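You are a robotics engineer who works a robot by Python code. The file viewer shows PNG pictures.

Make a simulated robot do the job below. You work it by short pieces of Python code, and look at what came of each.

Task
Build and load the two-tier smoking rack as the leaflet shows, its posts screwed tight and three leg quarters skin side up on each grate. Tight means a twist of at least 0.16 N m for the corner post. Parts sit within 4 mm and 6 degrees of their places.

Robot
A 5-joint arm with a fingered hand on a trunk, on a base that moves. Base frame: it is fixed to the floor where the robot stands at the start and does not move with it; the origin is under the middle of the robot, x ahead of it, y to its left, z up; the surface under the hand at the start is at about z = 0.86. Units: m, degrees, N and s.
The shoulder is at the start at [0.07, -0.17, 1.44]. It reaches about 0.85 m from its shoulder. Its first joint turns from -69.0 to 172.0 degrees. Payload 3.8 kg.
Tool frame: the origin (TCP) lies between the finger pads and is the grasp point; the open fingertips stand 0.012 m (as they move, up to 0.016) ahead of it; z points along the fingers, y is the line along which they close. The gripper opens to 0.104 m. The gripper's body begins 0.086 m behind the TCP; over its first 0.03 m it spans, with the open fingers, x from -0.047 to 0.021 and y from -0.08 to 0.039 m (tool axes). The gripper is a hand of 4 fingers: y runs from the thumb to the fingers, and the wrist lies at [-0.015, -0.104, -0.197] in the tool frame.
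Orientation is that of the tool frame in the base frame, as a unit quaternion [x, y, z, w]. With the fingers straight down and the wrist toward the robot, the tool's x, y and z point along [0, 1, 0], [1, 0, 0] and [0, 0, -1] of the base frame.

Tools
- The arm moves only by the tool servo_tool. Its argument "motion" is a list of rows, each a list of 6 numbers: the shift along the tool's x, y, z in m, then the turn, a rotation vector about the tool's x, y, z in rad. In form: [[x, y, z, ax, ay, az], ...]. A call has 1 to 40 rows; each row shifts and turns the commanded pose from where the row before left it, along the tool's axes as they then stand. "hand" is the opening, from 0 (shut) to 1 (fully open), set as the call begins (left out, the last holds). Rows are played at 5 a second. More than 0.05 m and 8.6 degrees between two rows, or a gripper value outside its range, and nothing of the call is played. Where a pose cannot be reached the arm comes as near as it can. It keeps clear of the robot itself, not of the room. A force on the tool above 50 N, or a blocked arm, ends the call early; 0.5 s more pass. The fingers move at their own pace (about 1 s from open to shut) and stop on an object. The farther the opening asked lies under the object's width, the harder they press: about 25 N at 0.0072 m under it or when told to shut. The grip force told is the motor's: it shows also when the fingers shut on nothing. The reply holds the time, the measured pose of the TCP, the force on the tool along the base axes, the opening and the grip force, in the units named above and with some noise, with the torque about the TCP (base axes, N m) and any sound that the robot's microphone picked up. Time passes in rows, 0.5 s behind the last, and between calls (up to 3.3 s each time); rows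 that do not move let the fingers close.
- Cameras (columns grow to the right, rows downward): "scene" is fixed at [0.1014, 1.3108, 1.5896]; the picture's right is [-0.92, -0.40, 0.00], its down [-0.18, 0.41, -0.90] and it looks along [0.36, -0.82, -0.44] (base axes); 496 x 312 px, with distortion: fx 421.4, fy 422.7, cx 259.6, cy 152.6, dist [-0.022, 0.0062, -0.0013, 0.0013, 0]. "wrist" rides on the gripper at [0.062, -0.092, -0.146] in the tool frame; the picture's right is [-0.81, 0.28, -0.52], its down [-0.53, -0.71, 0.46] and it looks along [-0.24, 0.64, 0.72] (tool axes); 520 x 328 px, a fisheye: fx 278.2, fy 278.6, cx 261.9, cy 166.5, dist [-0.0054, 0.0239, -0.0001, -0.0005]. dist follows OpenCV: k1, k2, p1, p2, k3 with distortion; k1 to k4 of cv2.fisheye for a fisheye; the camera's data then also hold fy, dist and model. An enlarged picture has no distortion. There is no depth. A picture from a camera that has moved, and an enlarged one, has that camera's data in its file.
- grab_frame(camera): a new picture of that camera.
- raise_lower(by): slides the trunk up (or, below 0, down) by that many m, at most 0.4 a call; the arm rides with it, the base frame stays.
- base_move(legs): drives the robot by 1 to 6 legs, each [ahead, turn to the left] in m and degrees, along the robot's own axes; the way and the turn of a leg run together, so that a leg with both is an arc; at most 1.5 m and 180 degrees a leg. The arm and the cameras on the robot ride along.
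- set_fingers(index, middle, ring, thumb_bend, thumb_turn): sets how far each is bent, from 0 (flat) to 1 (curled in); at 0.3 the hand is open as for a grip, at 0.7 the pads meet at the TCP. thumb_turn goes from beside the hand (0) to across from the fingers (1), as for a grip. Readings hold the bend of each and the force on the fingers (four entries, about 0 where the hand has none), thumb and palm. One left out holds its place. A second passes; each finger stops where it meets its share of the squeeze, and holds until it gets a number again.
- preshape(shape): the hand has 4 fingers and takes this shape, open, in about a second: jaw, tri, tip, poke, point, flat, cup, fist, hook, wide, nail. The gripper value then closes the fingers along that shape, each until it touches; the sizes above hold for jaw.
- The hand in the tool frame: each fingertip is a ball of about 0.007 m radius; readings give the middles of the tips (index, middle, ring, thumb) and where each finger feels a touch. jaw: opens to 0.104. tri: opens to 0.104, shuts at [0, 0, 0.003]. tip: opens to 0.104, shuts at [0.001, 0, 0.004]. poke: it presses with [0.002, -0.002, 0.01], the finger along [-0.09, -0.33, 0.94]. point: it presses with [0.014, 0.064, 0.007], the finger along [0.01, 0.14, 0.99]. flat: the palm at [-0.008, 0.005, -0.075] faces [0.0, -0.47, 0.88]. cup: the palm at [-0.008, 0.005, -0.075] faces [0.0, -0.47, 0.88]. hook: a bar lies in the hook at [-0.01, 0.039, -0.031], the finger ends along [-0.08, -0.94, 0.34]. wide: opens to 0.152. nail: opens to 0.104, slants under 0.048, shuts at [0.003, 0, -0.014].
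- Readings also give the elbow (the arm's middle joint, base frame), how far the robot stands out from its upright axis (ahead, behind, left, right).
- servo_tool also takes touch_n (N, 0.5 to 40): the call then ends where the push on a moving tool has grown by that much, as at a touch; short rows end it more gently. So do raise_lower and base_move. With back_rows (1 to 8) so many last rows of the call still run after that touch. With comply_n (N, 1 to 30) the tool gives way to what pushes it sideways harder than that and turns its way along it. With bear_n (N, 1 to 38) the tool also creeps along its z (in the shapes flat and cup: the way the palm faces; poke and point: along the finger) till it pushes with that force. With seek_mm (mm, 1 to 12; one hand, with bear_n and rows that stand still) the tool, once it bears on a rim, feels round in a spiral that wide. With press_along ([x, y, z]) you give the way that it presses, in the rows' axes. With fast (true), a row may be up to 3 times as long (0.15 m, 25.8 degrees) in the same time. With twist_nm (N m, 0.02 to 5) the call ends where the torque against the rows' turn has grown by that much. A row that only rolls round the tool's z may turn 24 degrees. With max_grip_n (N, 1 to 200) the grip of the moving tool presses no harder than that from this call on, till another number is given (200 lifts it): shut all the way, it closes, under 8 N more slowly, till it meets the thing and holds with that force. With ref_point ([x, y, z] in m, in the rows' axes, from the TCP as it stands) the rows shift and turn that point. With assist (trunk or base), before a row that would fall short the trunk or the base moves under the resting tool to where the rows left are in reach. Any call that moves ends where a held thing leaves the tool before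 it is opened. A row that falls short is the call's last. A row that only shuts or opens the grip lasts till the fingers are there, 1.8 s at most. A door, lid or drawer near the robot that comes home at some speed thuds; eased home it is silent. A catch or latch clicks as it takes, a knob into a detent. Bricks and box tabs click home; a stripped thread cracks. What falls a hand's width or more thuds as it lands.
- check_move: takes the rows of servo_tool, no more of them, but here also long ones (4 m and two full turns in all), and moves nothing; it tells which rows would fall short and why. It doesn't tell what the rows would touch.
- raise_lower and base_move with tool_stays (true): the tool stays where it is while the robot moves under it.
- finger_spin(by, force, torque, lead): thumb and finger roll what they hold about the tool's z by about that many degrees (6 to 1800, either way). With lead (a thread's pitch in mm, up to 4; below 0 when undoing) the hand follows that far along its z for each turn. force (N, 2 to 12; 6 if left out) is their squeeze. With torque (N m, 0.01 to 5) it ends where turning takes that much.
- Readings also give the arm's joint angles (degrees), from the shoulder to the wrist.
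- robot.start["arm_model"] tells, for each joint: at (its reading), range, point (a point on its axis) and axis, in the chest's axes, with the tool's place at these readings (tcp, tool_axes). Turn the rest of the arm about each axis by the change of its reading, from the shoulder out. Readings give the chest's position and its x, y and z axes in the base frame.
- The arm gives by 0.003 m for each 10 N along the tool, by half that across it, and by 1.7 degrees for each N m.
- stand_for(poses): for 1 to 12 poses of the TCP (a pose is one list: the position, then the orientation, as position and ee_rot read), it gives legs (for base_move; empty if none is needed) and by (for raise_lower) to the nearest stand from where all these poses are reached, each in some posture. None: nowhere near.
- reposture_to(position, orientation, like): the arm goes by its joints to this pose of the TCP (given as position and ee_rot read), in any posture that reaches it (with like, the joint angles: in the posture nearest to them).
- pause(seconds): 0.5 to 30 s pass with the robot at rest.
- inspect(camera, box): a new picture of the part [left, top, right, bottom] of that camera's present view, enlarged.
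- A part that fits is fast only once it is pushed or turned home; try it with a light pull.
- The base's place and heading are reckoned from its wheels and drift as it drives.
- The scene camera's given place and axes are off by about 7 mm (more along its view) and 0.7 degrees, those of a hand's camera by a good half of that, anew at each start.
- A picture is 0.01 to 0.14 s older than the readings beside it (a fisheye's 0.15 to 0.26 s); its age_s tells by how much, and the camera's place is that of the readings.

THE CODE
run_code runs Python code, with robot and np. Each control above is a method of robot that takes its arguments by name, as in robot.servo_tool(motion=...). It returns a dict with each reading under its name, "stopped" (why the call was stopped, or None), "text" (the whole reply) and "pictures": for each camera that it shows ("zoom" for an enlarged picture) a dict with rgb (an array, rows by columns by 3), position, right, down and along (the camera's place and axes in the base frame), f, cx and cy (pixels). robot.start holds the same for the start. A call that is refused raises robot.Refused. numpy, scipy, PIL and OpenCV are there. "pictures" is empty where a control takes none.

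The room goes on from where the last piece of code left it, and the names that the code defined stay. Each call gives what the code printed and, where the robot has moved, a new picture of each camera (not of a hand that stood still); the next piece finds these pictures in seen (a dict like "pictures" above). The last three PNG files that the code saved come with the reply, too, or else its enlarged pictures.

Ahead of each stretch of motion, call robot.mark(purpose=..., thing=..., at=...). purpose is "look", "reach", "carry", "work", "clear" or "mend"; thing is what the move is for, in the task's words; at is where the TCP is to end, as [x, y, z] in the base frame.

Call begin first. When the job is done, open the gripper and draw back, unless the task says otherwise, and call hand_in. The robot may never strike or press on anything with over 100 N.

Request:
begin()

```text
The code runs in /workdir/runs/start0.
clock: 0.0
position: [0.2797, -0.3302, 0.9811]
ee_rot: [0.706, 0.708, 0.0, 0.0]
force: [-0.3, -0.2, -1.2]
wrist_torque: [-0.02, 0.04, -0.01]
width: 0.1036
grasp_force: 0.0
shape: jaw
bend: [0.3, 0.3, 0.3, 0.3, 0.97]
finger forces: [0.0, 0.0, 0.0, 0.0, 0.0, 0.0]
fingertips: [[0.0061, 0.0576, 0.0029], [-0.011, 0.0591, 0.0039], [-0.0278, 0.059, -0.0002], [0.0001, -0.0592, 0.0025]]
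joint angles: [-53.0, 67.2, 0.0, 127.7, 0.0, -37.7, 67.2]
elbow: [-0.0182, -0.4827, 1.3382]
trunk travel left (down, up): [-0.892, 0.048]
robot x, y, heading: [-0.0012, -0.0009, 0.0]
stands out: [0.356, 0.272, 0.309, 0.561]
chest position: [-0.0005, 0.0002, 1.4396]
chest axes: [[1.0, 0.0, 0.0], [0.0, 1.0, 0.0003], [0.0, -0.0003, 1.0]]
at 0 s; pictures: scene, wrist
```

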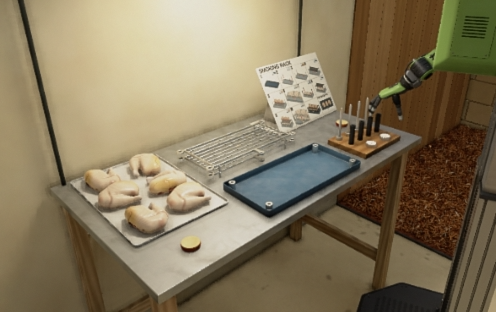

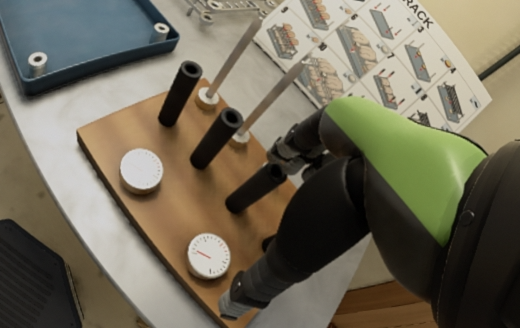

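```python
import pprint
s=robot.start
for k,v in s.items():
    if k not in('pictures','text'): print(k, v)
for c,p in s['pictures'].items():
    print(c,{k:v for k,v in p.items() if k!='rgb'})
r=robot.inspect(camera='scene',box=[250,45,345,140])
print(r['text'])
r=robot.inspect(camera='scene',box=[320,85,410,165])
r=robot.inspect(camera='wrist',box=[250,0,500,140])
```

```text
stopped None
clock 0.0
position [0.2797, -0.3302, 0.9811]
ee_rot [0.706, 0.708, 0.0, 0.0]
force [-0.3, -0.2, -1.2]
wrist_torque [-0.02, 0.04, -0.01]
width 0.1036
grasp_force 0.0
shape jaw
bend [0.3, 0.3, 0.3, 0.3, 0.97]
finger forces [0.0, 0.0, 0.0, 0.0, 0.0, 0.0]
fingertips [[0.0061, 0.0576, 0.0029], [-0.011, 0.0591, 0.0039], [-0.0278, 0.059, -0.0002], [0.0001, -0.0592, 0.0025]]
joint angles [-53.0, 67.2, 0.0, 127.7, 0.0, -37.7, 67.2]
elbow [-0.0182, -0.4827, 1.3382]
trunk travel left (down, up) [-0.892, 0.048]
robot x, y, heading [-0.0012, -0.0009, 0.0]
stands out [0.356, 0.272, 0.309, 0.561]
chest position [-0.0005, 0.0002, 1.4396]
chest axes [[1.0, 0.0, 0.0], [0.0, 1.0, 0.0003], [0.0, -0.0003, 1.0]]
arm_model {'at': [-53.0, 67.19, 0.0, 127.65, 0.0, -37.65, 67.2], 'range': [[-66.0, 170.0], [-23.0, 147.0], [0.0, 0.0], [2.0, 144.0], [0.0, 0.0], [-115.0, 115.0], [-172.0, 172.0]], 'point': [[0.07, -0.1001, 0.0001], [0.07, -0.1692, 0.0001], [0.0385, -0.2631, -0.0236], [-0.0173, -0.4822, -0.1027], [0.0467, -0.4528, -0.1671], [0.175, -0.3443, -0.2615], [0.2081, -0.3443, -0.3054]], 'axis': [[0.0, -1.0, 0.0003], [-0.6018, 0.0002, 0.7986], [0.0, 0.0, 0.0], [0.7362, -0.3875, 0.5549], [0.0, 0.0, 0.0], [0.7362, -0.3875, 0.5549], [0.6018, -0.0002, -0.7986]], 'slides': [False, False, False, False, False, False, False], 'tcp': [0.2795, -0.3293, -0.4588], 'tool_axes': [[0.0001, 1.0, -0.0002], [1.0, -0.0001, 0.0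], [0.0, -0.0002, -1.0]]}
scene {'position': array([0.1014, 1.3108, 1.5896]), 'right': array([-0.9151, -0.4033,  0.    ]), 'down': array([-0.1789,  0.4058, -0.8963]), 'along': array([ 0.3615, -0.8202, -0.4434]), 'f': 421.4, 'cx': 259.6, 'cy': 152.6, 'fy': 422.7, 'dist': array([-0.022 ,  0.0062, -0.0013,  0.0013,  0.    ]), 'model': 'radial', 'age_s': 0.061}
wrist {'position': array([ 0.1874, -0.2671,  1.1277]), 'right': array([ 0.2749, -0.8112,  0.5162]), 'down': array([-0.7133, -0.532 , -0.4561]), 'along': array([ 0.6446, -0.2427, -0.7249]), 'f': 278.2, 'cx': 261.9, 'cy': 166.5, 'fy': 278.6, 'dist': array([-0.0054,  0.0239, -0.0001, -0.0005]), 'model': 'fisheye', 'age_s': 0.172}
3.29 times; it has an f, cx and cy of its own
at 0 s; pictures: 002_zoom.png, 003_zoom.png, 004_zoom.png
```

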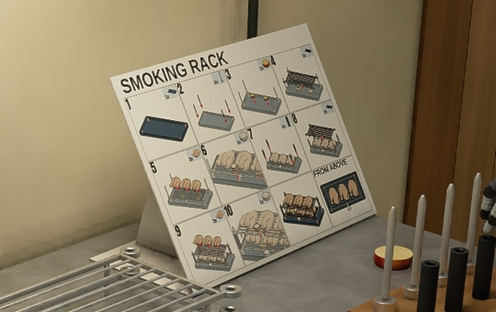

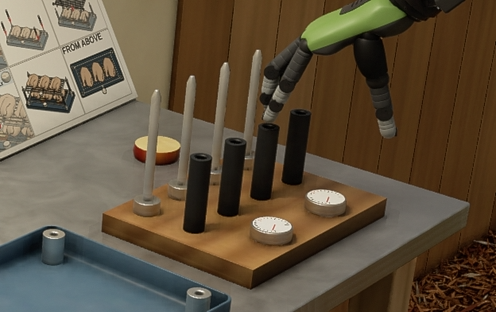

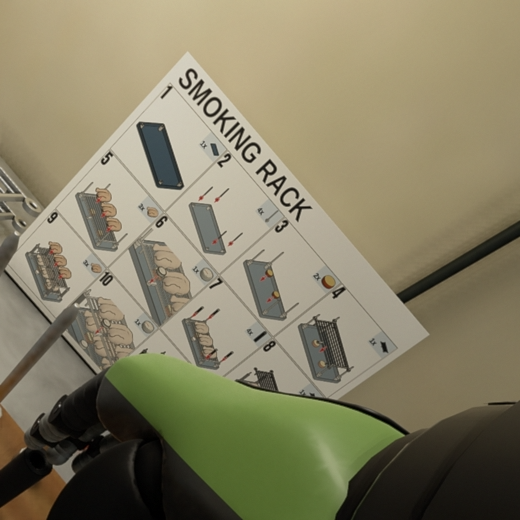

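```python
from PIL import Image
import cv2
def save(img,name,scale=1):
    im=Image.fromarray(np.asarray(img).astype(np.uint8))
    if scale!=1: im=im.resize((int(im.width*scale),int(im.height*scale)),Image.LANCZOS)
    im.save(name)
def zoom(cam,box,name=None,scale=2):
    r=robot.inspect(camera=cam,box=box)
    p=r['pictures']['zoom']
    if name: save(p['rgb'],name,scale)
    return p
p=zoom('scene',[255,52,335,102],'a.png',2.5)
p=zoom('scene',[260,85,340,135],'b.png',2.5)
```

```text
at 0 s; pictures: a.png, b.png
```

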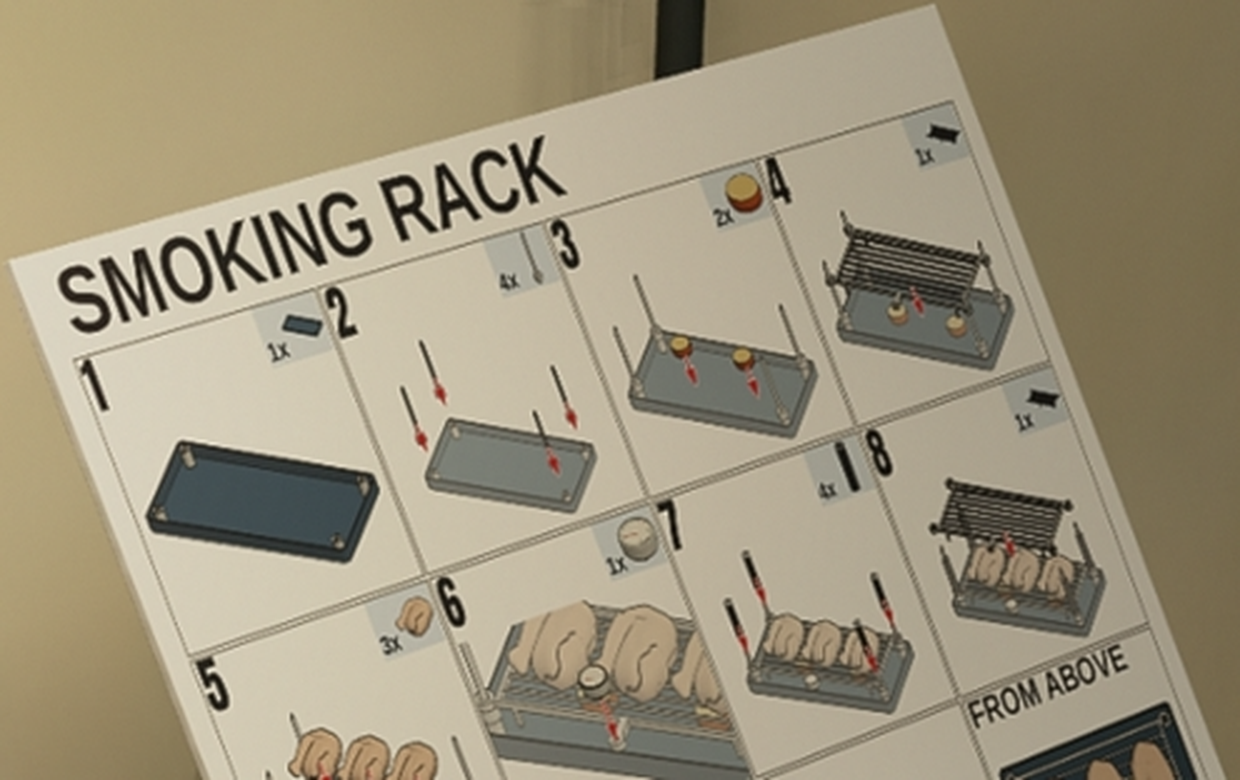

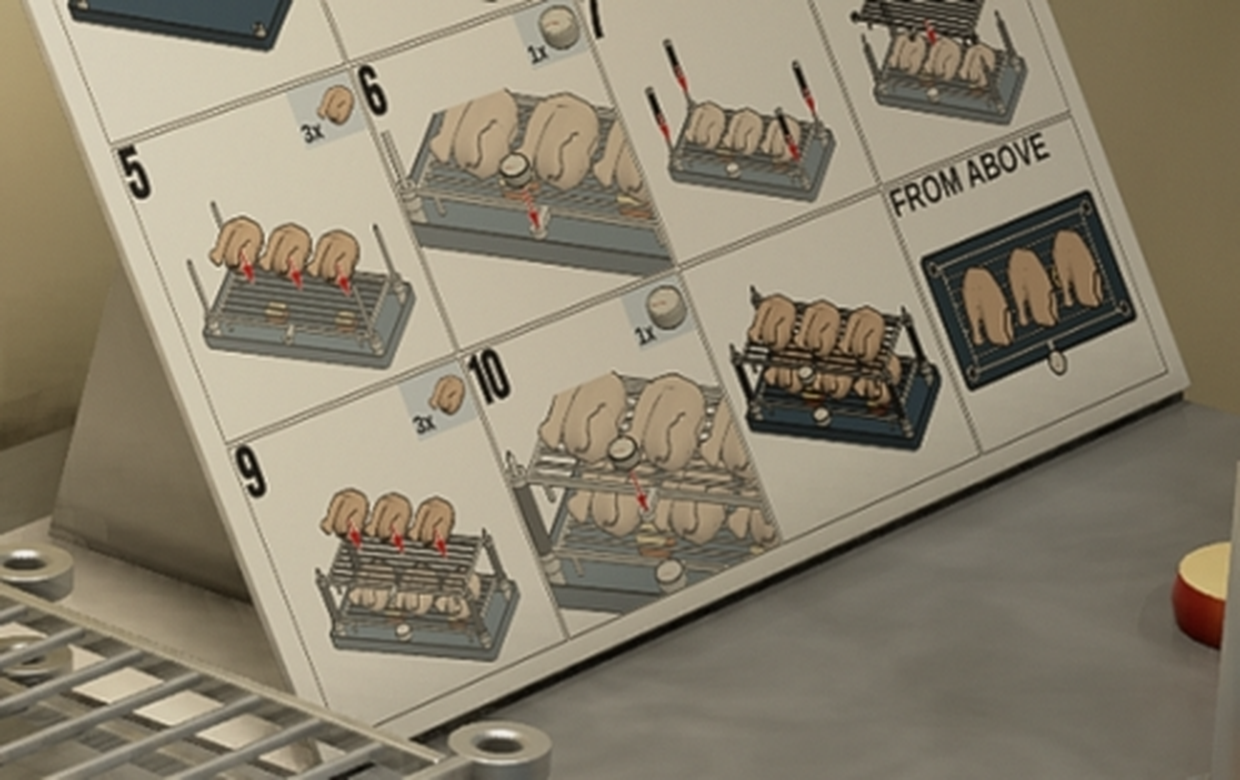

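```python
def zrot(box,name,ang=52,scale=2):
    p=zoom('wrist',box)
    im=Image.fromarray(p['rgb']).resize((p['rgb'].shape[1]*scale,p['rgb'].shape[0]*scale),Image.LANCZOS).rotate(ang,expand=True,resample=Image.BICUBIC)
    im.save(name); return p
zrot([300,0,400,70],'a.png')
zrot([360,20,470,130],'b.png')
p=zrot([255,0,355,100],'c.png')
```

```text
at 0 s; pictures: a.png, b.png, c.png
```

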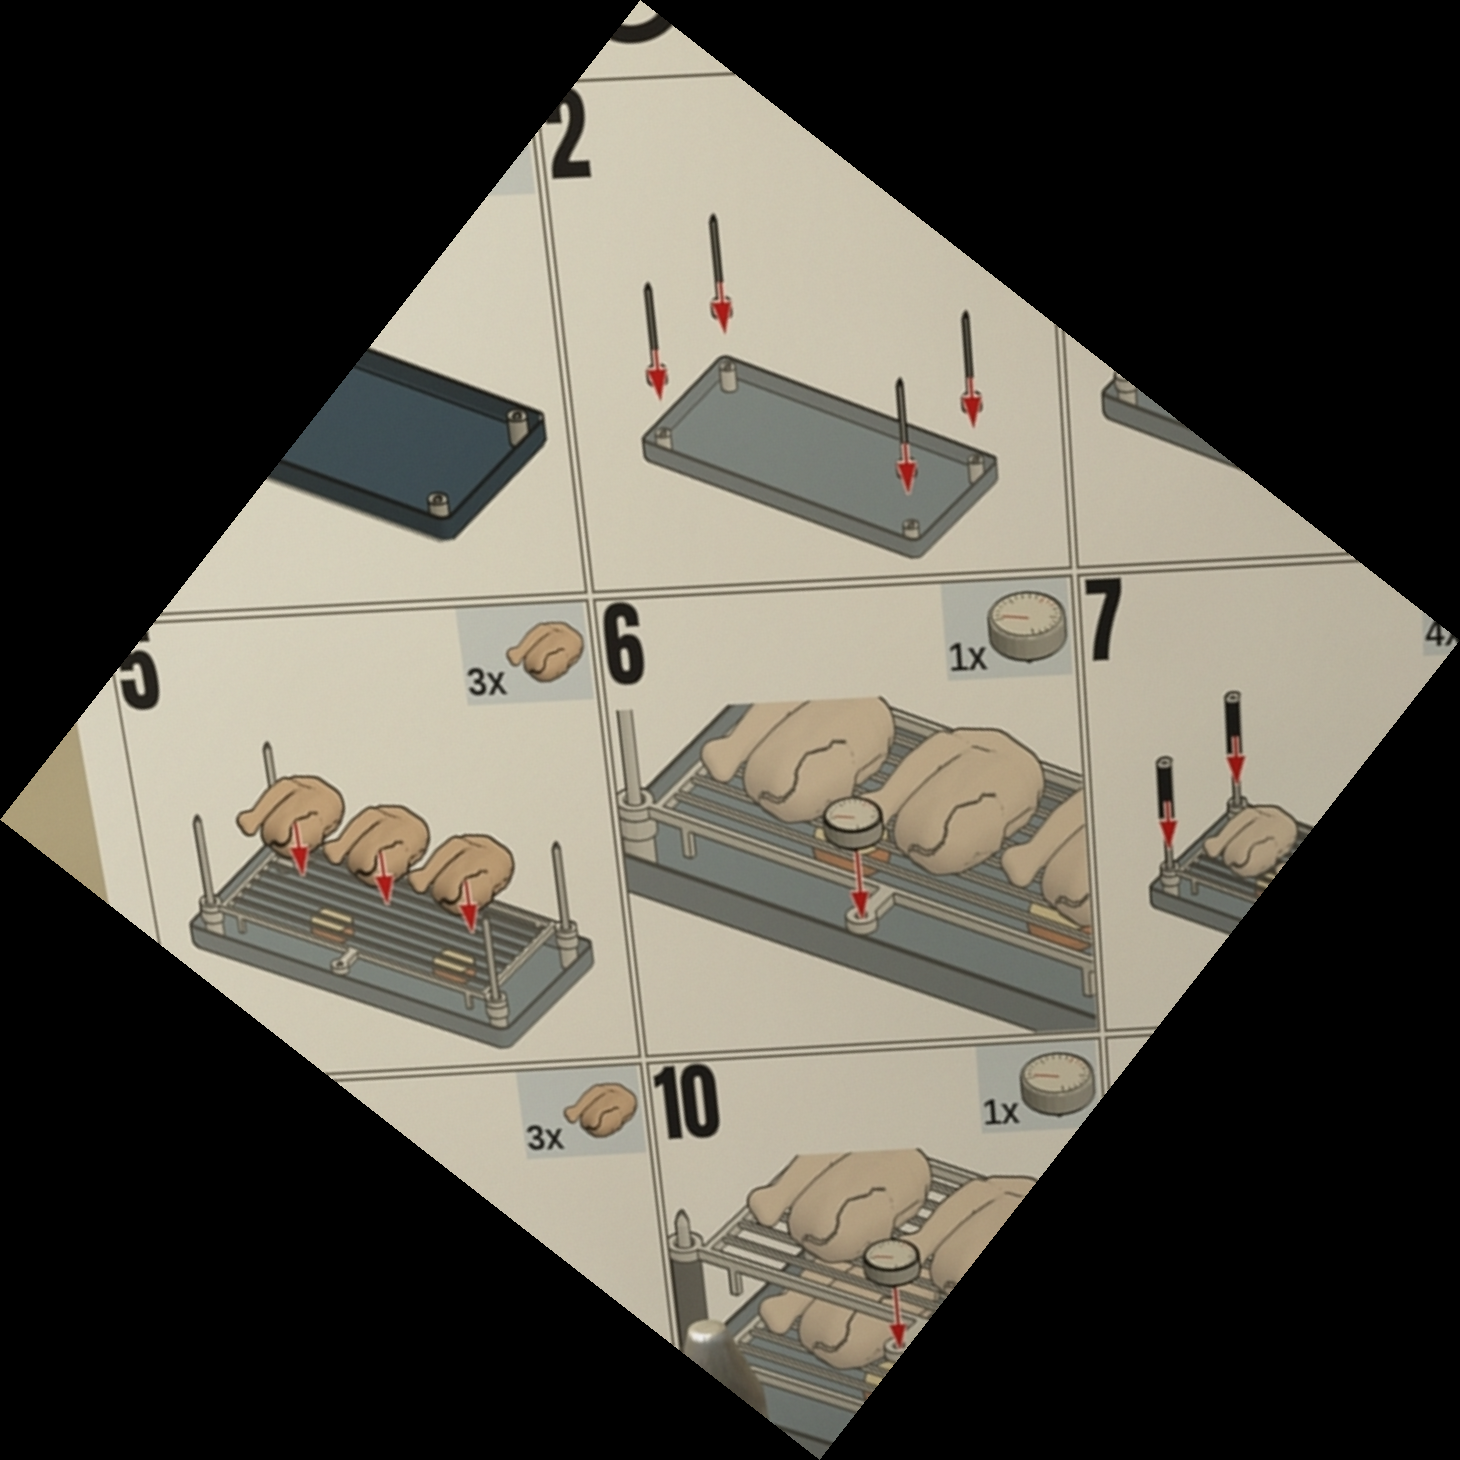

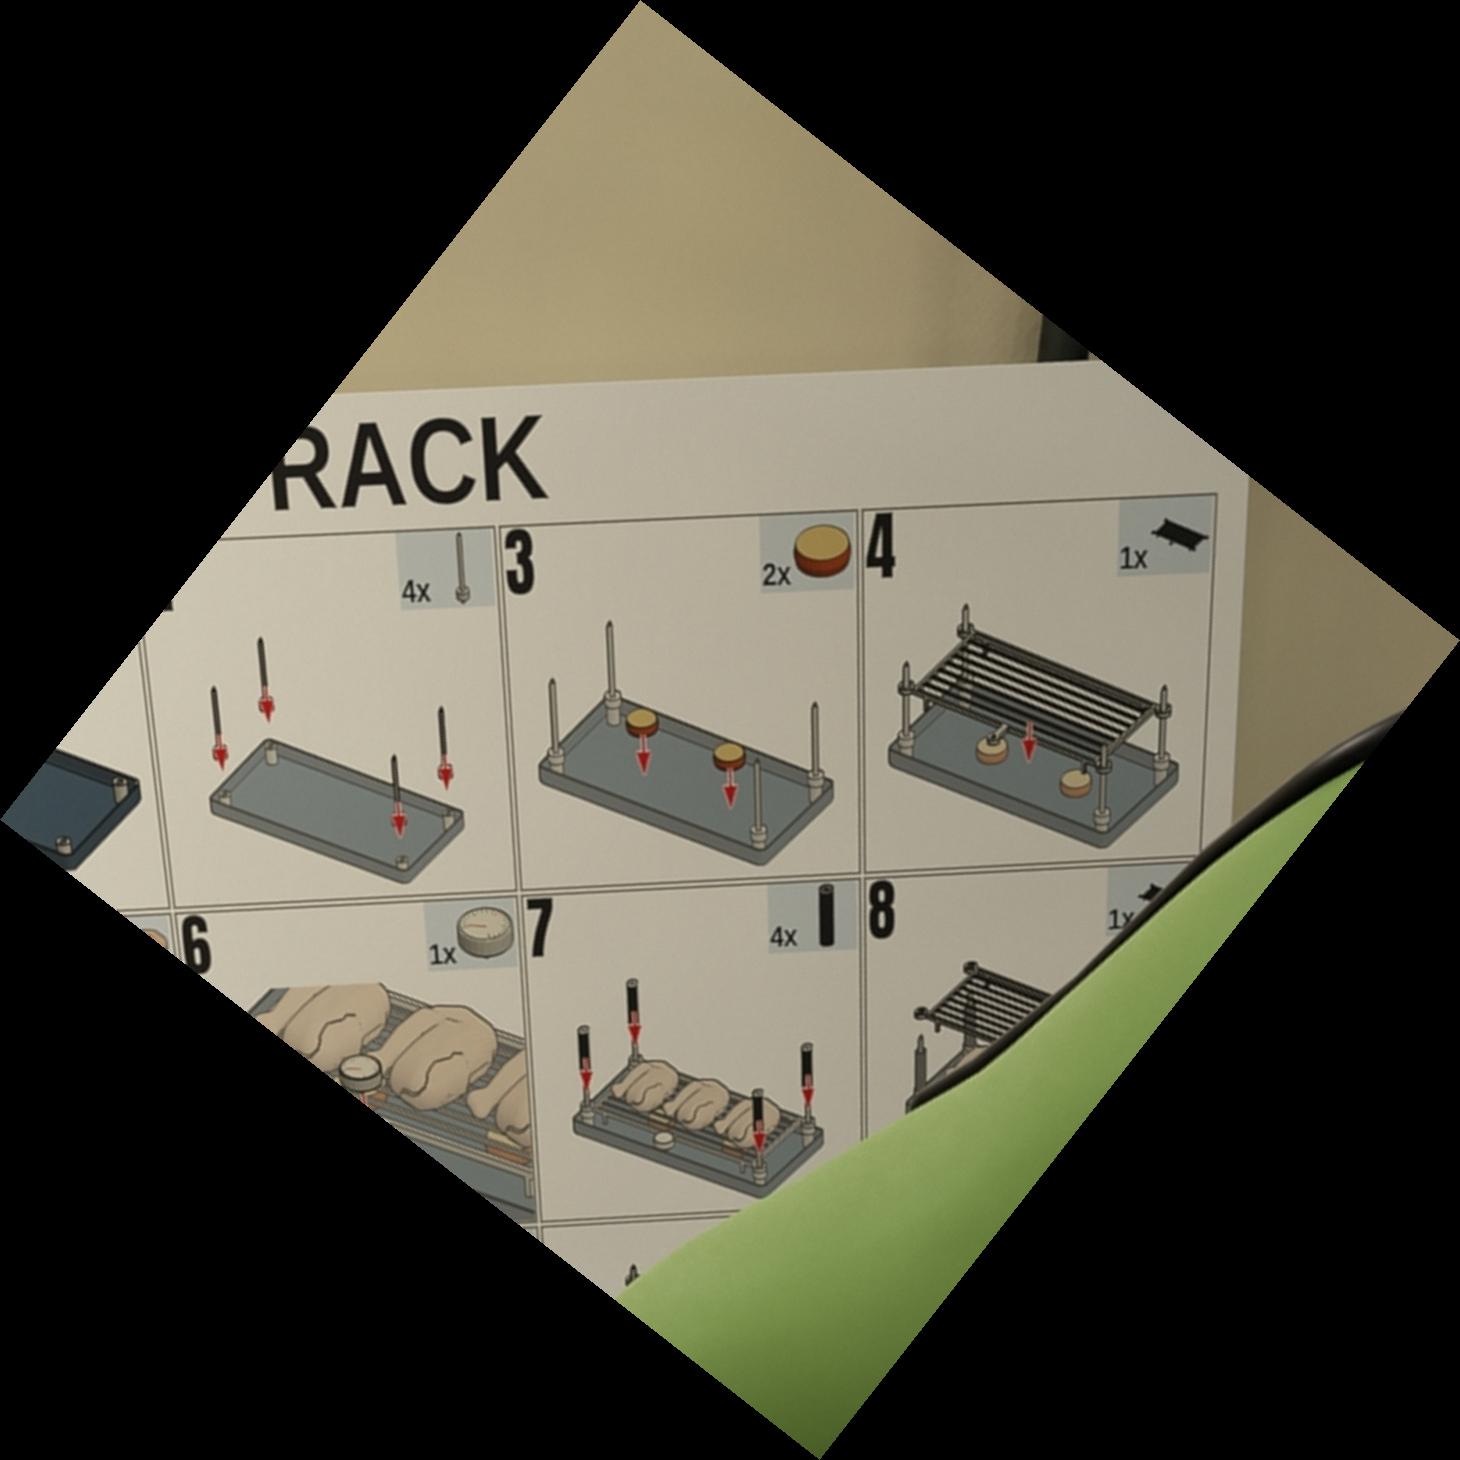

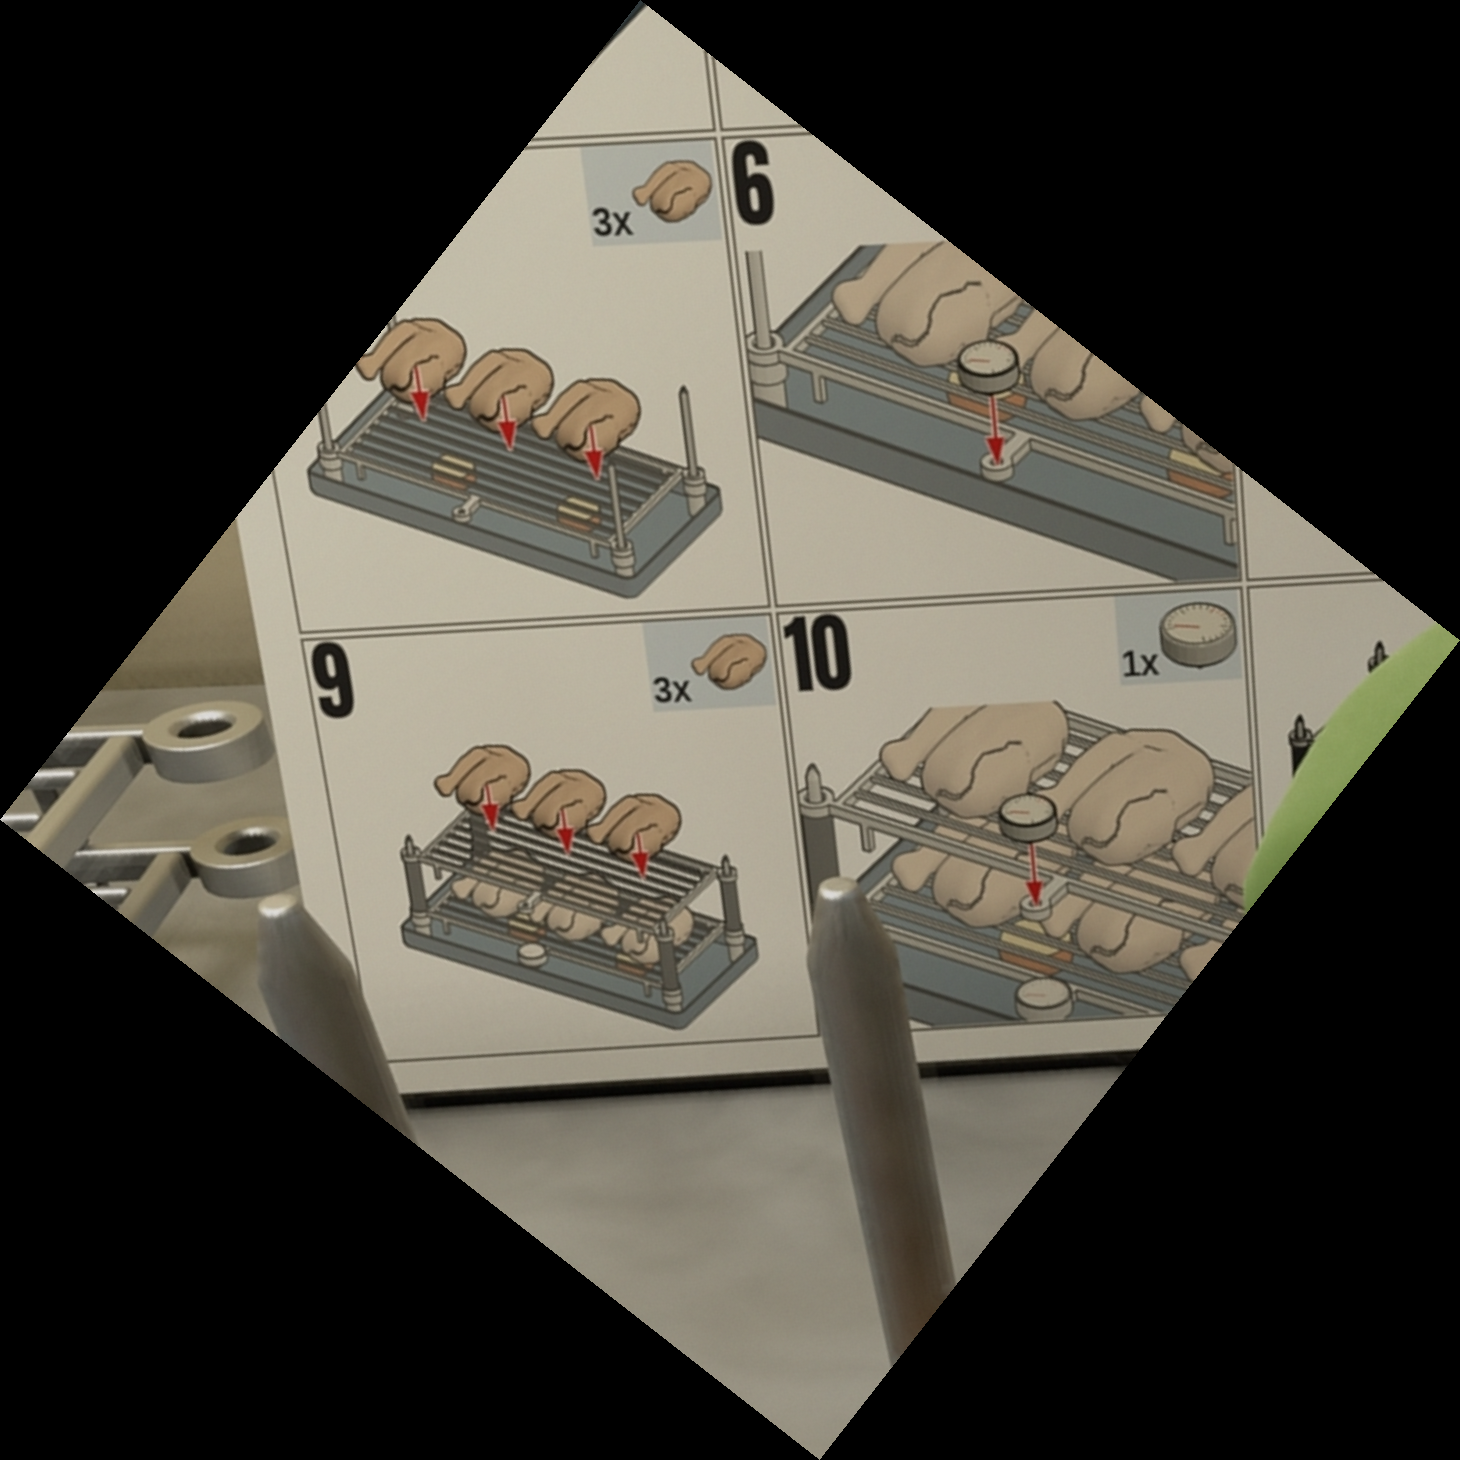

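```python
pg=zoom('scene',[170,110,300,190],'a.png',2.5)
pt=zoom('scene',[215,135,370,225],'b.png',2.5)
pc=zoom('scene',[65,145,235,260],'c.png',2.5)
```

```text
at 0 s; pictures: a.png, b.png, c.png
```

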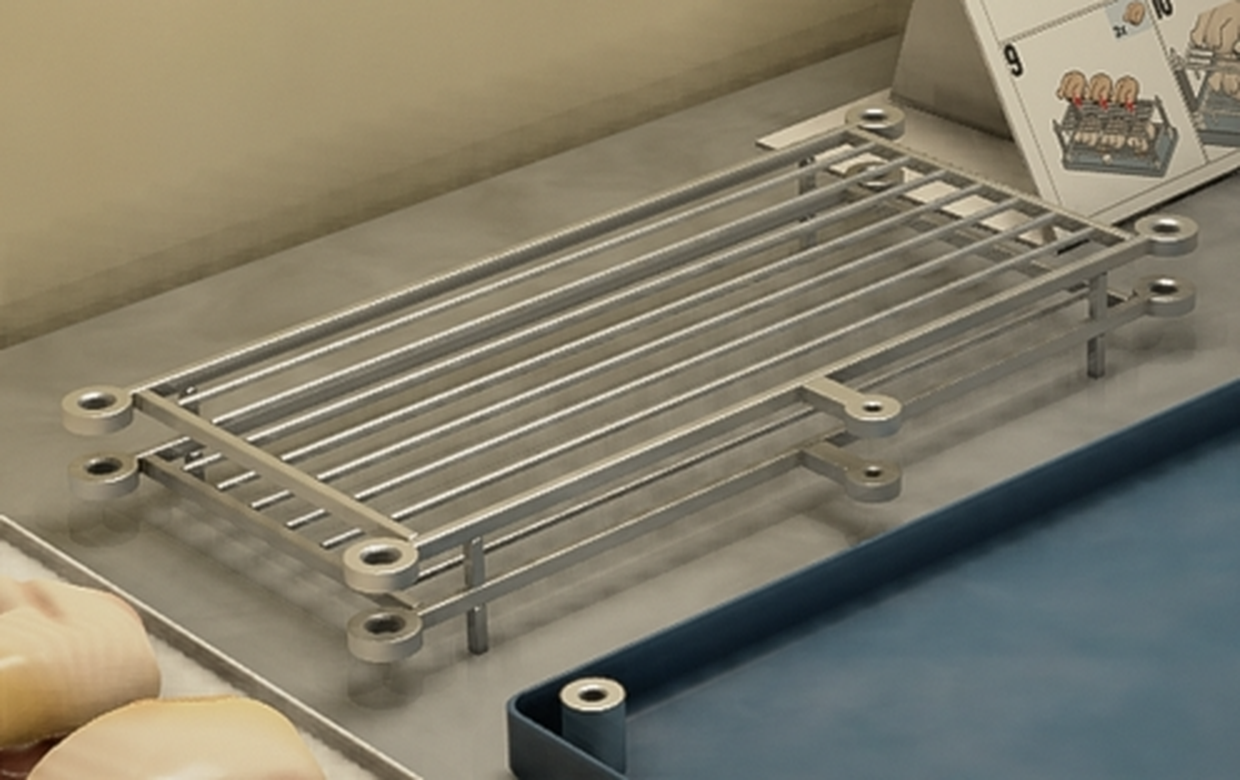

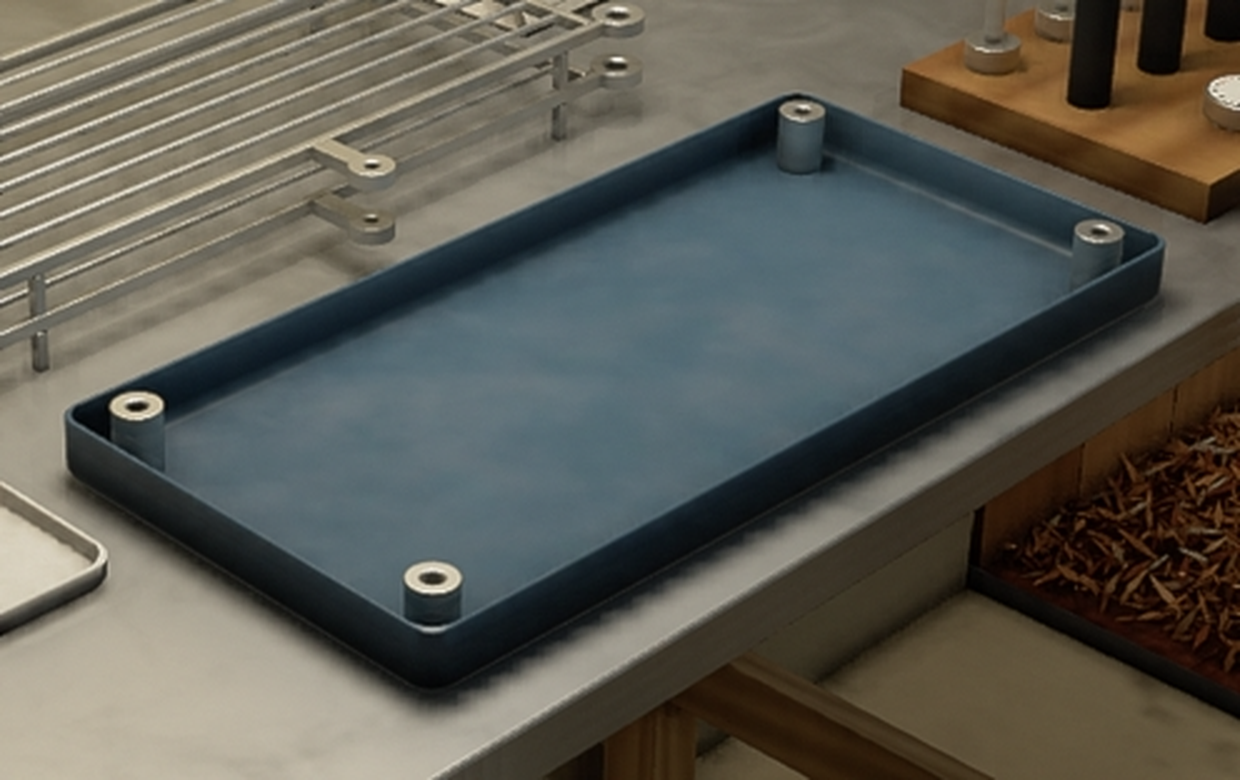

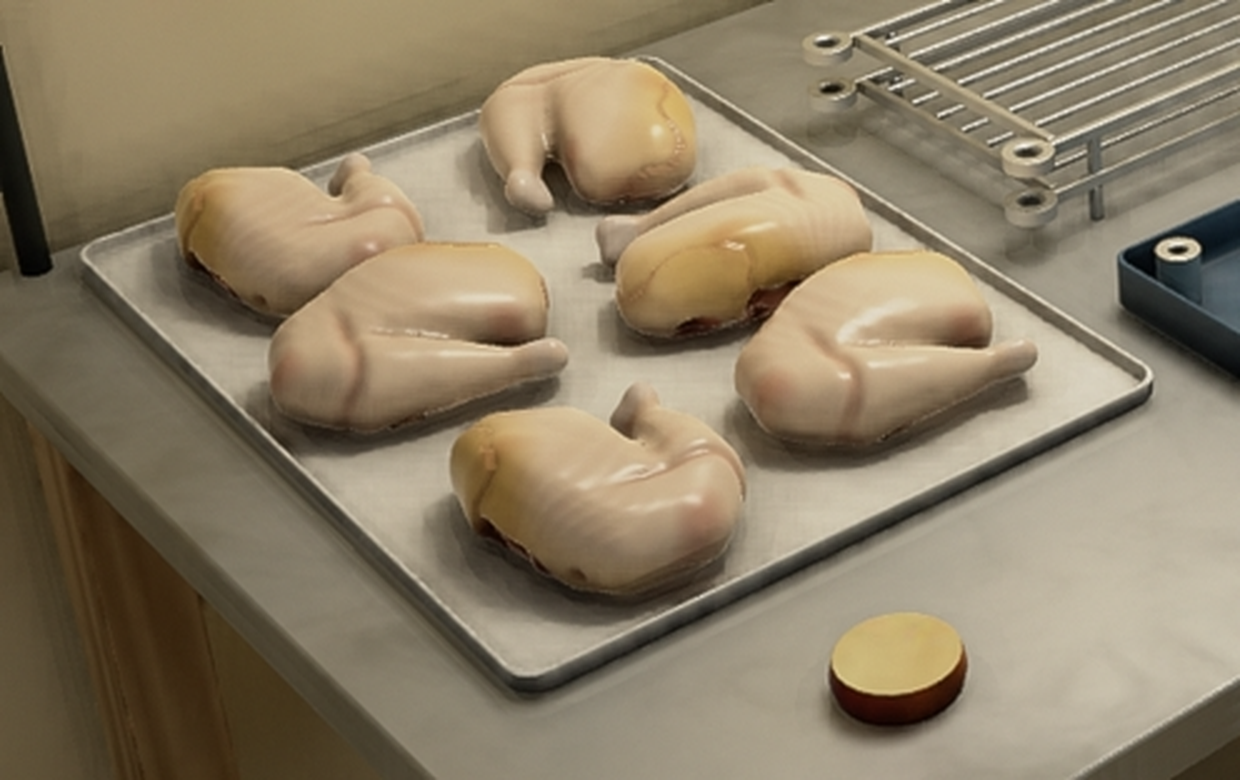

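```python
pw1=zoom('wrist',[130,10,330,210],'a.png',2)
pw2=zoom('wrist',[0,0,200,120],'b.png',2)
ps1=zoom('scene',[322,92,408,162],'c.png',2.5)
for p in (pw1,pw2,ps1): print({k:v for k,v in p.items() if k!='rgb'},p['rgb'].shape)
```

```text
{'position': array([ 0.1874, -0.2671,  1.1277]), 'right': array([ 0.2749, -0.8112,  0.5162]), 'down': array([-0.7133, -0.532 , -0.4561]), 'along': array([ 0.6446, -0.2427, -0.7249]), 'f': 604.2, 'cx': 350.3, 'cy': 415.9, 'age_s': 0.172} (520, 520, 3)
{'position': array([ 0.1874, -0.2671,  1.1277]), 'right': array([ 0.2749, -0.8112,  0.5162]), 'down': array([-0.7133, -0.532 , -0.4561]), 'along': array([ 0.6446, -0.2427, -0.7249]), 'f': 377.2, 'cx': 605.9, 'cy': 484.5, 'age_s': 0.172} (520, 520, 3)
{'position': array([0.1014, 1.3108, 1.5896]), 'right': array([-0.9151, -0.4033,  0.    ]), 'down': array([-0.1789,  0.4058, -0.8963]), 'along': array([ 0.3615, -0.8202, -0.4434]), 'f': 1878.7, 'cx': -222.3, 'cy': 269.3, 'age_s': 0.061} (312, 496, 3)
at 0 s; pictures: a.png, b.png, c.png
```

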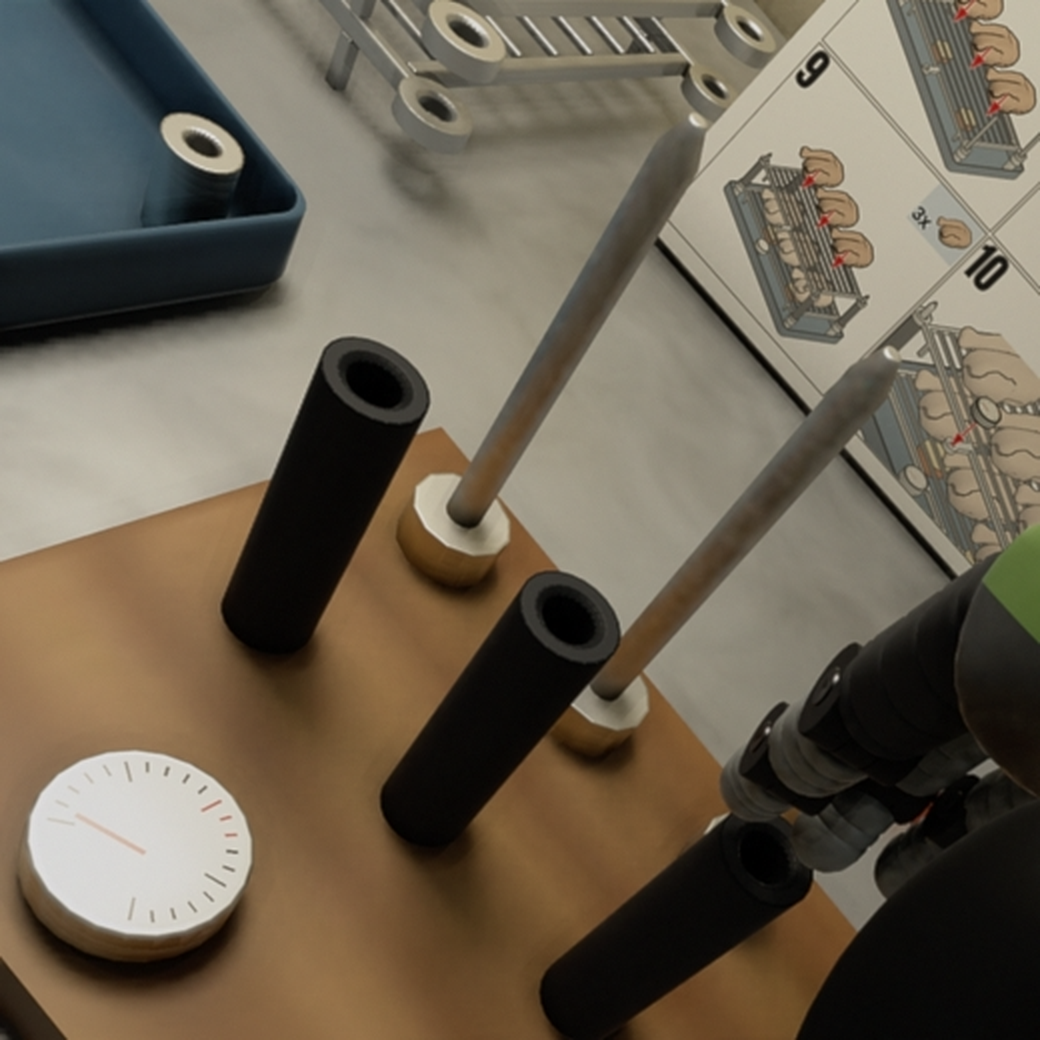

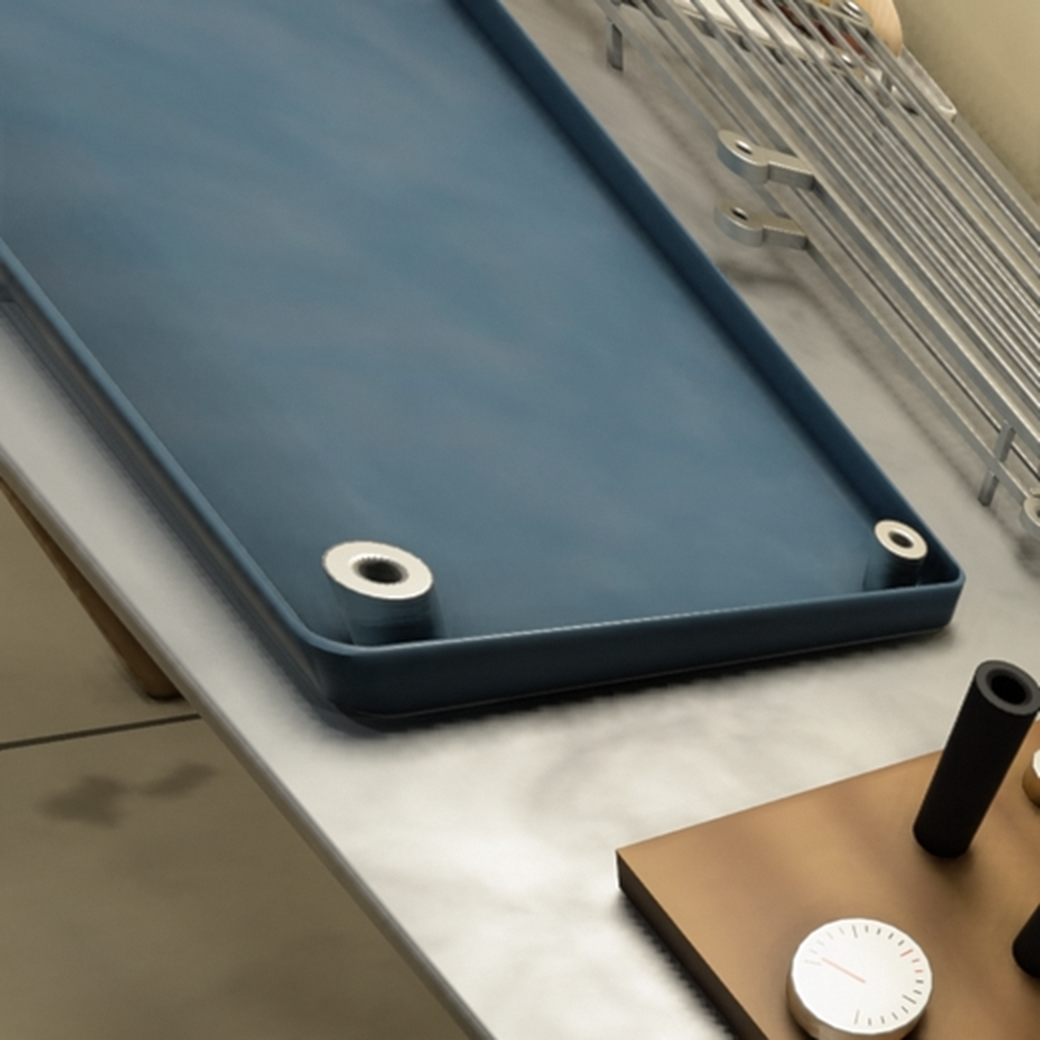

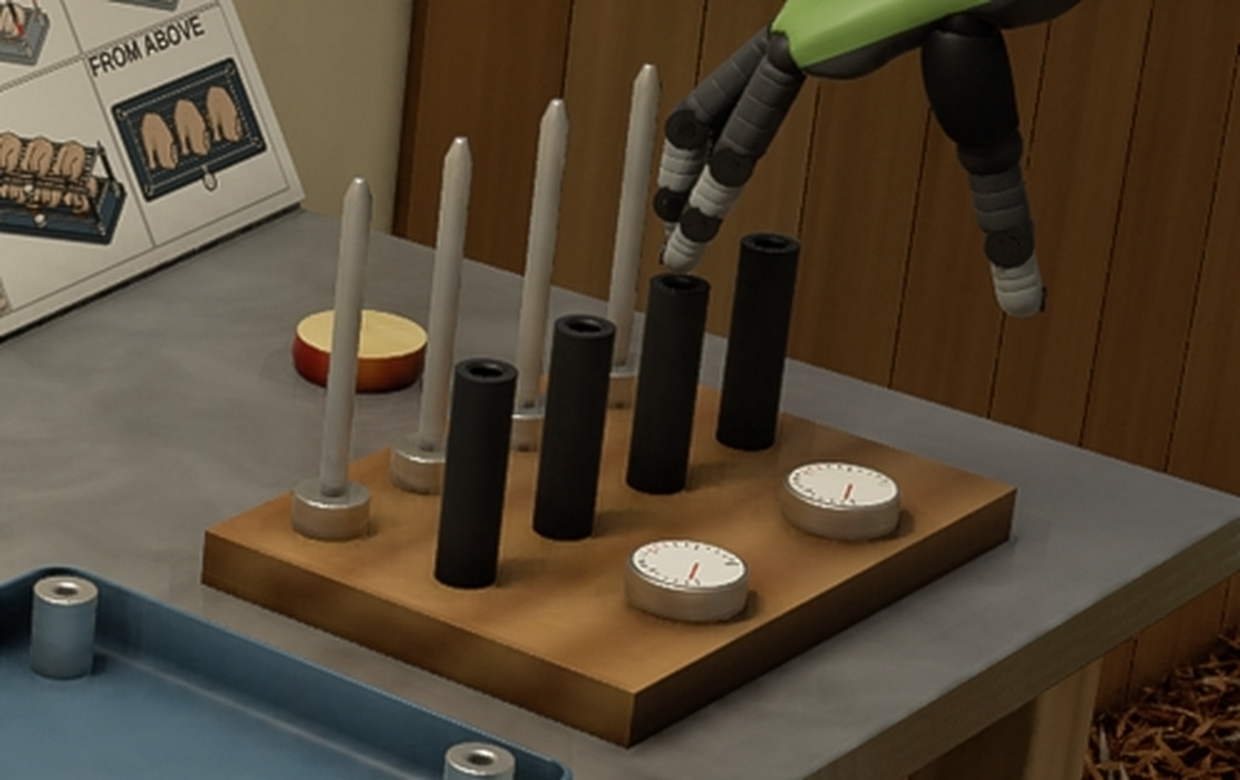

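```python
from scipy.spatial.transform import Rotation as Rot
from scipy.optimize import least_squares
np.set_printoptions(precision=4,suppress=True,linewidth=150)
def ray(p,u,v,scale=1):
    u=(u+0.5)/scale-0.5; v=(v+0.5)/scale-0.5
    x=(u-p['cx'])/p['f']; y=(v-p['cy'])/p.get('fy',p['f'])
    d=np.array(p['right'])*x+np.array(p['down'])*y+np.array(p['along'])
    return np.array(p['position']),d/np.linalg.norm(d)
def tri(rays):
    A=np.zeros((3,3));b=np.zeros(3)
    for o,d in rays:
        M=np.eye(3)-np.outer(d,d);A+=M;b+=M@o
    X=np.linalg.solve(A,b)
    return X,[round(float(np.linalg.norm(np.cross(X-o,d))),4) for o,d in rays]
def onz(r,z):
    o,d=r; return o+d*(z-o[2])/d[2]
pairs={'post1tip':((pw1,697,120,2),(ps1,360,180,2.5)),
'post2tip':((pw1,891,354,2),(ps1,459,140,2.5)),
'post1collar':((pw1,462,514,2),(ps1,333,492,2.5)),
'sp1':((pw1,375,380,2),(ps1,486,370,2.5)),
'sp2':((pw1,569,617,2),(ps1,585,325,2.5)),
'sp3':((pw1,768,860,2),(ps1,681,282,2.5)),
'th1':((pw1,140,843,2),(ps1,688,563,2.5)),
'bossFR':((pw1,202,143,2),(ps1,65,590,2.5)),
'bossNR':((pw2,378,570,2),(ps1,480,755,2.5)),
'boardc':((pw1,441,428,2),(ps1,205,532,2.5)),
'boardc2':((pw2,617,851,2),(ps1,634,693,2.5)),
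'ringNRtop':((pw1,466,32,2),(pg,1166,227,2.5)),
'ringNRlow':((pw1,433,105,2),(pg,1165,287,2.5)),
'ringFRtop':((pw1,752,30,2),(pg,875,116,2.5)),
'tabtop':((pw2,744,148,2),(pg,873,405,2.5)),
'tablow':((pw2,738,212,2),(pg,873,470,2.5)),
}
for k,(a,b) in pairs.items(): print(k,*tri([ray(*a),ray(*b)]))
```

```text
post1tip [ 0.4376 -0.2486  1.0155] [0.0043, 0.0043]
post2tip [ 0.4148 -0.3038  1.015 ] [0.0038, 0.0038]
post1collar [ 0.4378 -0.2475  0.8947] [0.0041, 0.0041]
sp1 [ 0.3832 -0.2248  0.9605] [0.004, 0.004]
sp2 [ 0.3599 -0.2804  0.9601] [0.0035, 0.0035]
sp3 [ 0.3362 -0.3369  0.9595] [0.0032, 0.0032]
th1 [ 0.3078 -0.2358  0.8937] [0.0027, 0.0027]
bossFR [ 0.5035 -0.1316  0.8936] [0.0046, 0.0046]
bossNR [ 0.3426 -0.0606  0.8939] [0.0034, 0.0034]
boardc [ 0.4789 -0.227   0.8802] [0.0045, 0.0045]
boardc2 [ 0.31   -0.1549  0.8795] [0.0034, 0.0034]
ringNRtop [ 0.6085 -0.1596  0.9156] [0.0045, 0.0045]
ringNRlow [ 0.6078 -0.1587  0.8882] [0.0045, 0.0045]
ringFRtop [ 0.7706 -0.2262  0.9156] [0.0053, 0.0053]
tabtop [0.6528 0.0486 0.9179] [0.0054, 0.0054]
tablow [0.6524 0.0497 0.8904] [0.0053, 0.0053]
at 0 s; pictures: none, as the robot has not moved
```

```python
for k,(p,u,v,z) in {'bossFL':(pt,137,405,0.894),'bossNL':(pt,433,578,0.894),'bossFR':(pt,801,110,0.894),'bossNR':(pt,1098,231,0.894),
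 'ringFL':(pg,97,401,.917),'ringNL':(pg,380,555,.917),'ringNR':(pg,1166,227,.917),'ringFR':(pg,875,116,.917),'tab':(pg,873,405,.917),
 'apple1':(pc,897,655,.885),'apple2':(ps1,360,335,.885),'sheetNL':(pc,525,680,.872),'sheetNR':(pc,1150,375,.872),'sheetFL':(pc,82,255,.872),'sheetFR':(pc,650,58,.872),
 'c1':(pc,600,490,.9),'c2':(pc,865,335,.9),'c3':(pc,410,325,.9),'c4':(pc,735,245,.9),'c5':(pc,295,225,.9),'c6':(pc,590,120,.9),
 'post3':(ps1,555,100,1.015),'post4':(ps1,648,66,1.015),'post1':(ps1,360,180,1.015),'sp4':(ps1,770,242,.96),'th2':(ps1,842,484,.894)}.items():
    print(k,onz(ray(p,u,v,2.5),z))
S0=robot.start['pictures']['scene']
for k,(u,v) in {'tNL':(158,294),'tNR':(421,137),'tFL':(51,188)}.items(): print(k,onz(ray(S0,u,v),0.86))
AM=robot.start['arm_model']
JI=[0,1,3,5,6]
q_at=np.array(AM['at']);PT=np.array(AM['point']);AX=np.array(AM['axis']);RG=np.array(AM['range'])
T0=np.eye(4);T0[:3,:3]=np.array(AM['tool_axes']).T;T0[:3,3]=AM['tcp']
def fk(q5,pts=False):
    T=np.eye(4);P=[]
    for j,q in zip(JI,q5):
        P.append(T[:3,:3]@PT[j]+T[:3,3])
        a=AX[j]/np.linalg.norm(AX[j])
        R=cv2.Rodrigues(a*np.radians(q-q_at[j]))[0]
        M=np.eye(4);M[:3,:3]=R;M[:3,3]=PT[j]-R@PT[j]
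        T=T@M
    T=T@T0
    return (T,P) if pts else T
print(fk([0,0,0,0,0],True))
```

```text
bossFL [0.6641 0.2576 0.894 ]
bossNL [0.504  0.3271 0.894 ]
bossFR [ 0.4991 -0.1236  0.894 ]
bossNR [ 0.3392 -0.0548  0.894 ]
ringFL [0.9187 0.1725 0.917 ]
ringNL [0.7584 0.2368 0.917 ]
ringNR [ 0.6024 -0.1472  0.917 ]
ringFR [ 0.7628 -0.211   0.917 ]
tab [0.6471 0.0565 0.917 ]
apple1 [0.6285 0.5687 0.885 ]
apple2 [ 0.4663 -0.4159  0.885 ]
sheetNL [0.7639 0.6274 0.872 ]
sheetNR [0.6412 0.3326 0.872 ]
sheetFL [1.1788 0.4498 0.872 ]
sheetFR [1.0543 0.1542 0.872 ]
c1 [0.7893 0.5415 0.9   ]
c2 [0.7545 0.3935 0.9   ]
c3 [0.9502 0.4703 0.9   ]
c4 [0.8564 0.3495 0.9   ]
c5 [1.064  0.4199 0.9   ]
c6 [1.0014 0.2719 0.9   ]
post3 [ 0.389  -0.3502  1.015 ]
post4 [ 0.3652 -0.4023  1.015 ]
post1 [ 0.4339 -0.2387  1.015 ]
sp4 [ 0.3104 -0.3834  0.96  ]
th2 [ 0.2664 -0.3235  0.894 ]
tNL [0.6141 0.7343 0.86  ]
tNR [ 0.1327 -0.4489  0.86  ]
tFL [1.2265 0.4853 0.86  ]
(array([[-0.    ,  0.7986, -0.6018,  0.0347],
       [ 1.    , -0.0002, -0.0003, -0.1544],
       [-0.0003, -0.6018, -0.7986, -0.8433],
       [ 0.    ,  0.    ,  0.    ,  1.    ]]), [array([ 0.07  , -0.1001,  0.0001]), array([ 0.07  , -0.1692,  0.0001]), array([ 0.0996, -0.1693, -0.3394]), array([ 0.07  , -0.1694, -0.6229]), array([ 0.07  , -0.1694, -0.6778])])
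at 0 s; pictures: none, as the robot has not moved
```

```python
def Rdown(psi):
    c,s=np.cos(np.radians(psi)),np.sin(np.radians(psi))
    return np.array([[-s,c,0],[c,s,0],[0,0,-1.]]).T
Tz,Pz=fk([0,0,0,0,0],True)
SH=Pz[1].copy(); E0=Pz[2]-Pz[1]; F0=Pz[3]-Pz[2]
W_tool=Tz[:3,:3].T@(Pz[3]-Tz[:3,3]); A6_tool=Tz[:3,:3].T@np.array([0,0,-1.])
print(SH,E0,F0,W_tool,A6_tool)
L2=np.hypot(F0[0],F0[2])
LIM=RG[JI]
def Ry_(a): c,s=np.cos(a),np.sin(a); return np.array([[c,0,s],[0,1,0],[-s,0,c]])
def Rx_(a): c,s=np.cos(a),np.sin(a); return np.array([[1,0,0],[0,c,-s],[0,s,c]])
def Rz_(a): c,s=np.cos(a),np.sin(a); return np.array([[c,-s,0],[s,c,0],[0,0,1]])
for j in range(5):
    q=[0]*5;q[j]=10
    print(j,Rot.from_matrix(fk(q)[:3,:3]@Tz[:3,:3].T).as_rotvec(degrees=True))
```

```text
[ 0.07   -0.1692  0.0001] [ 0.0296 -0.0001 -0.3395] [-0.0297 -0.0001 -0.2834] [-0.015  -0.1045 -0.1973] [0.0003 0.6018 0.7986]
0 [  0.    -10.      0.003]
1 [-10.      -0.0004  -0.0001]
2 [  0.0002 -10.       0.0032]
3 [  0.0002 -10.       0.0032]
4 [  0.0001  -0.003  -10.    ]
at 0 s; pictures: none, as the robot has not moved
```

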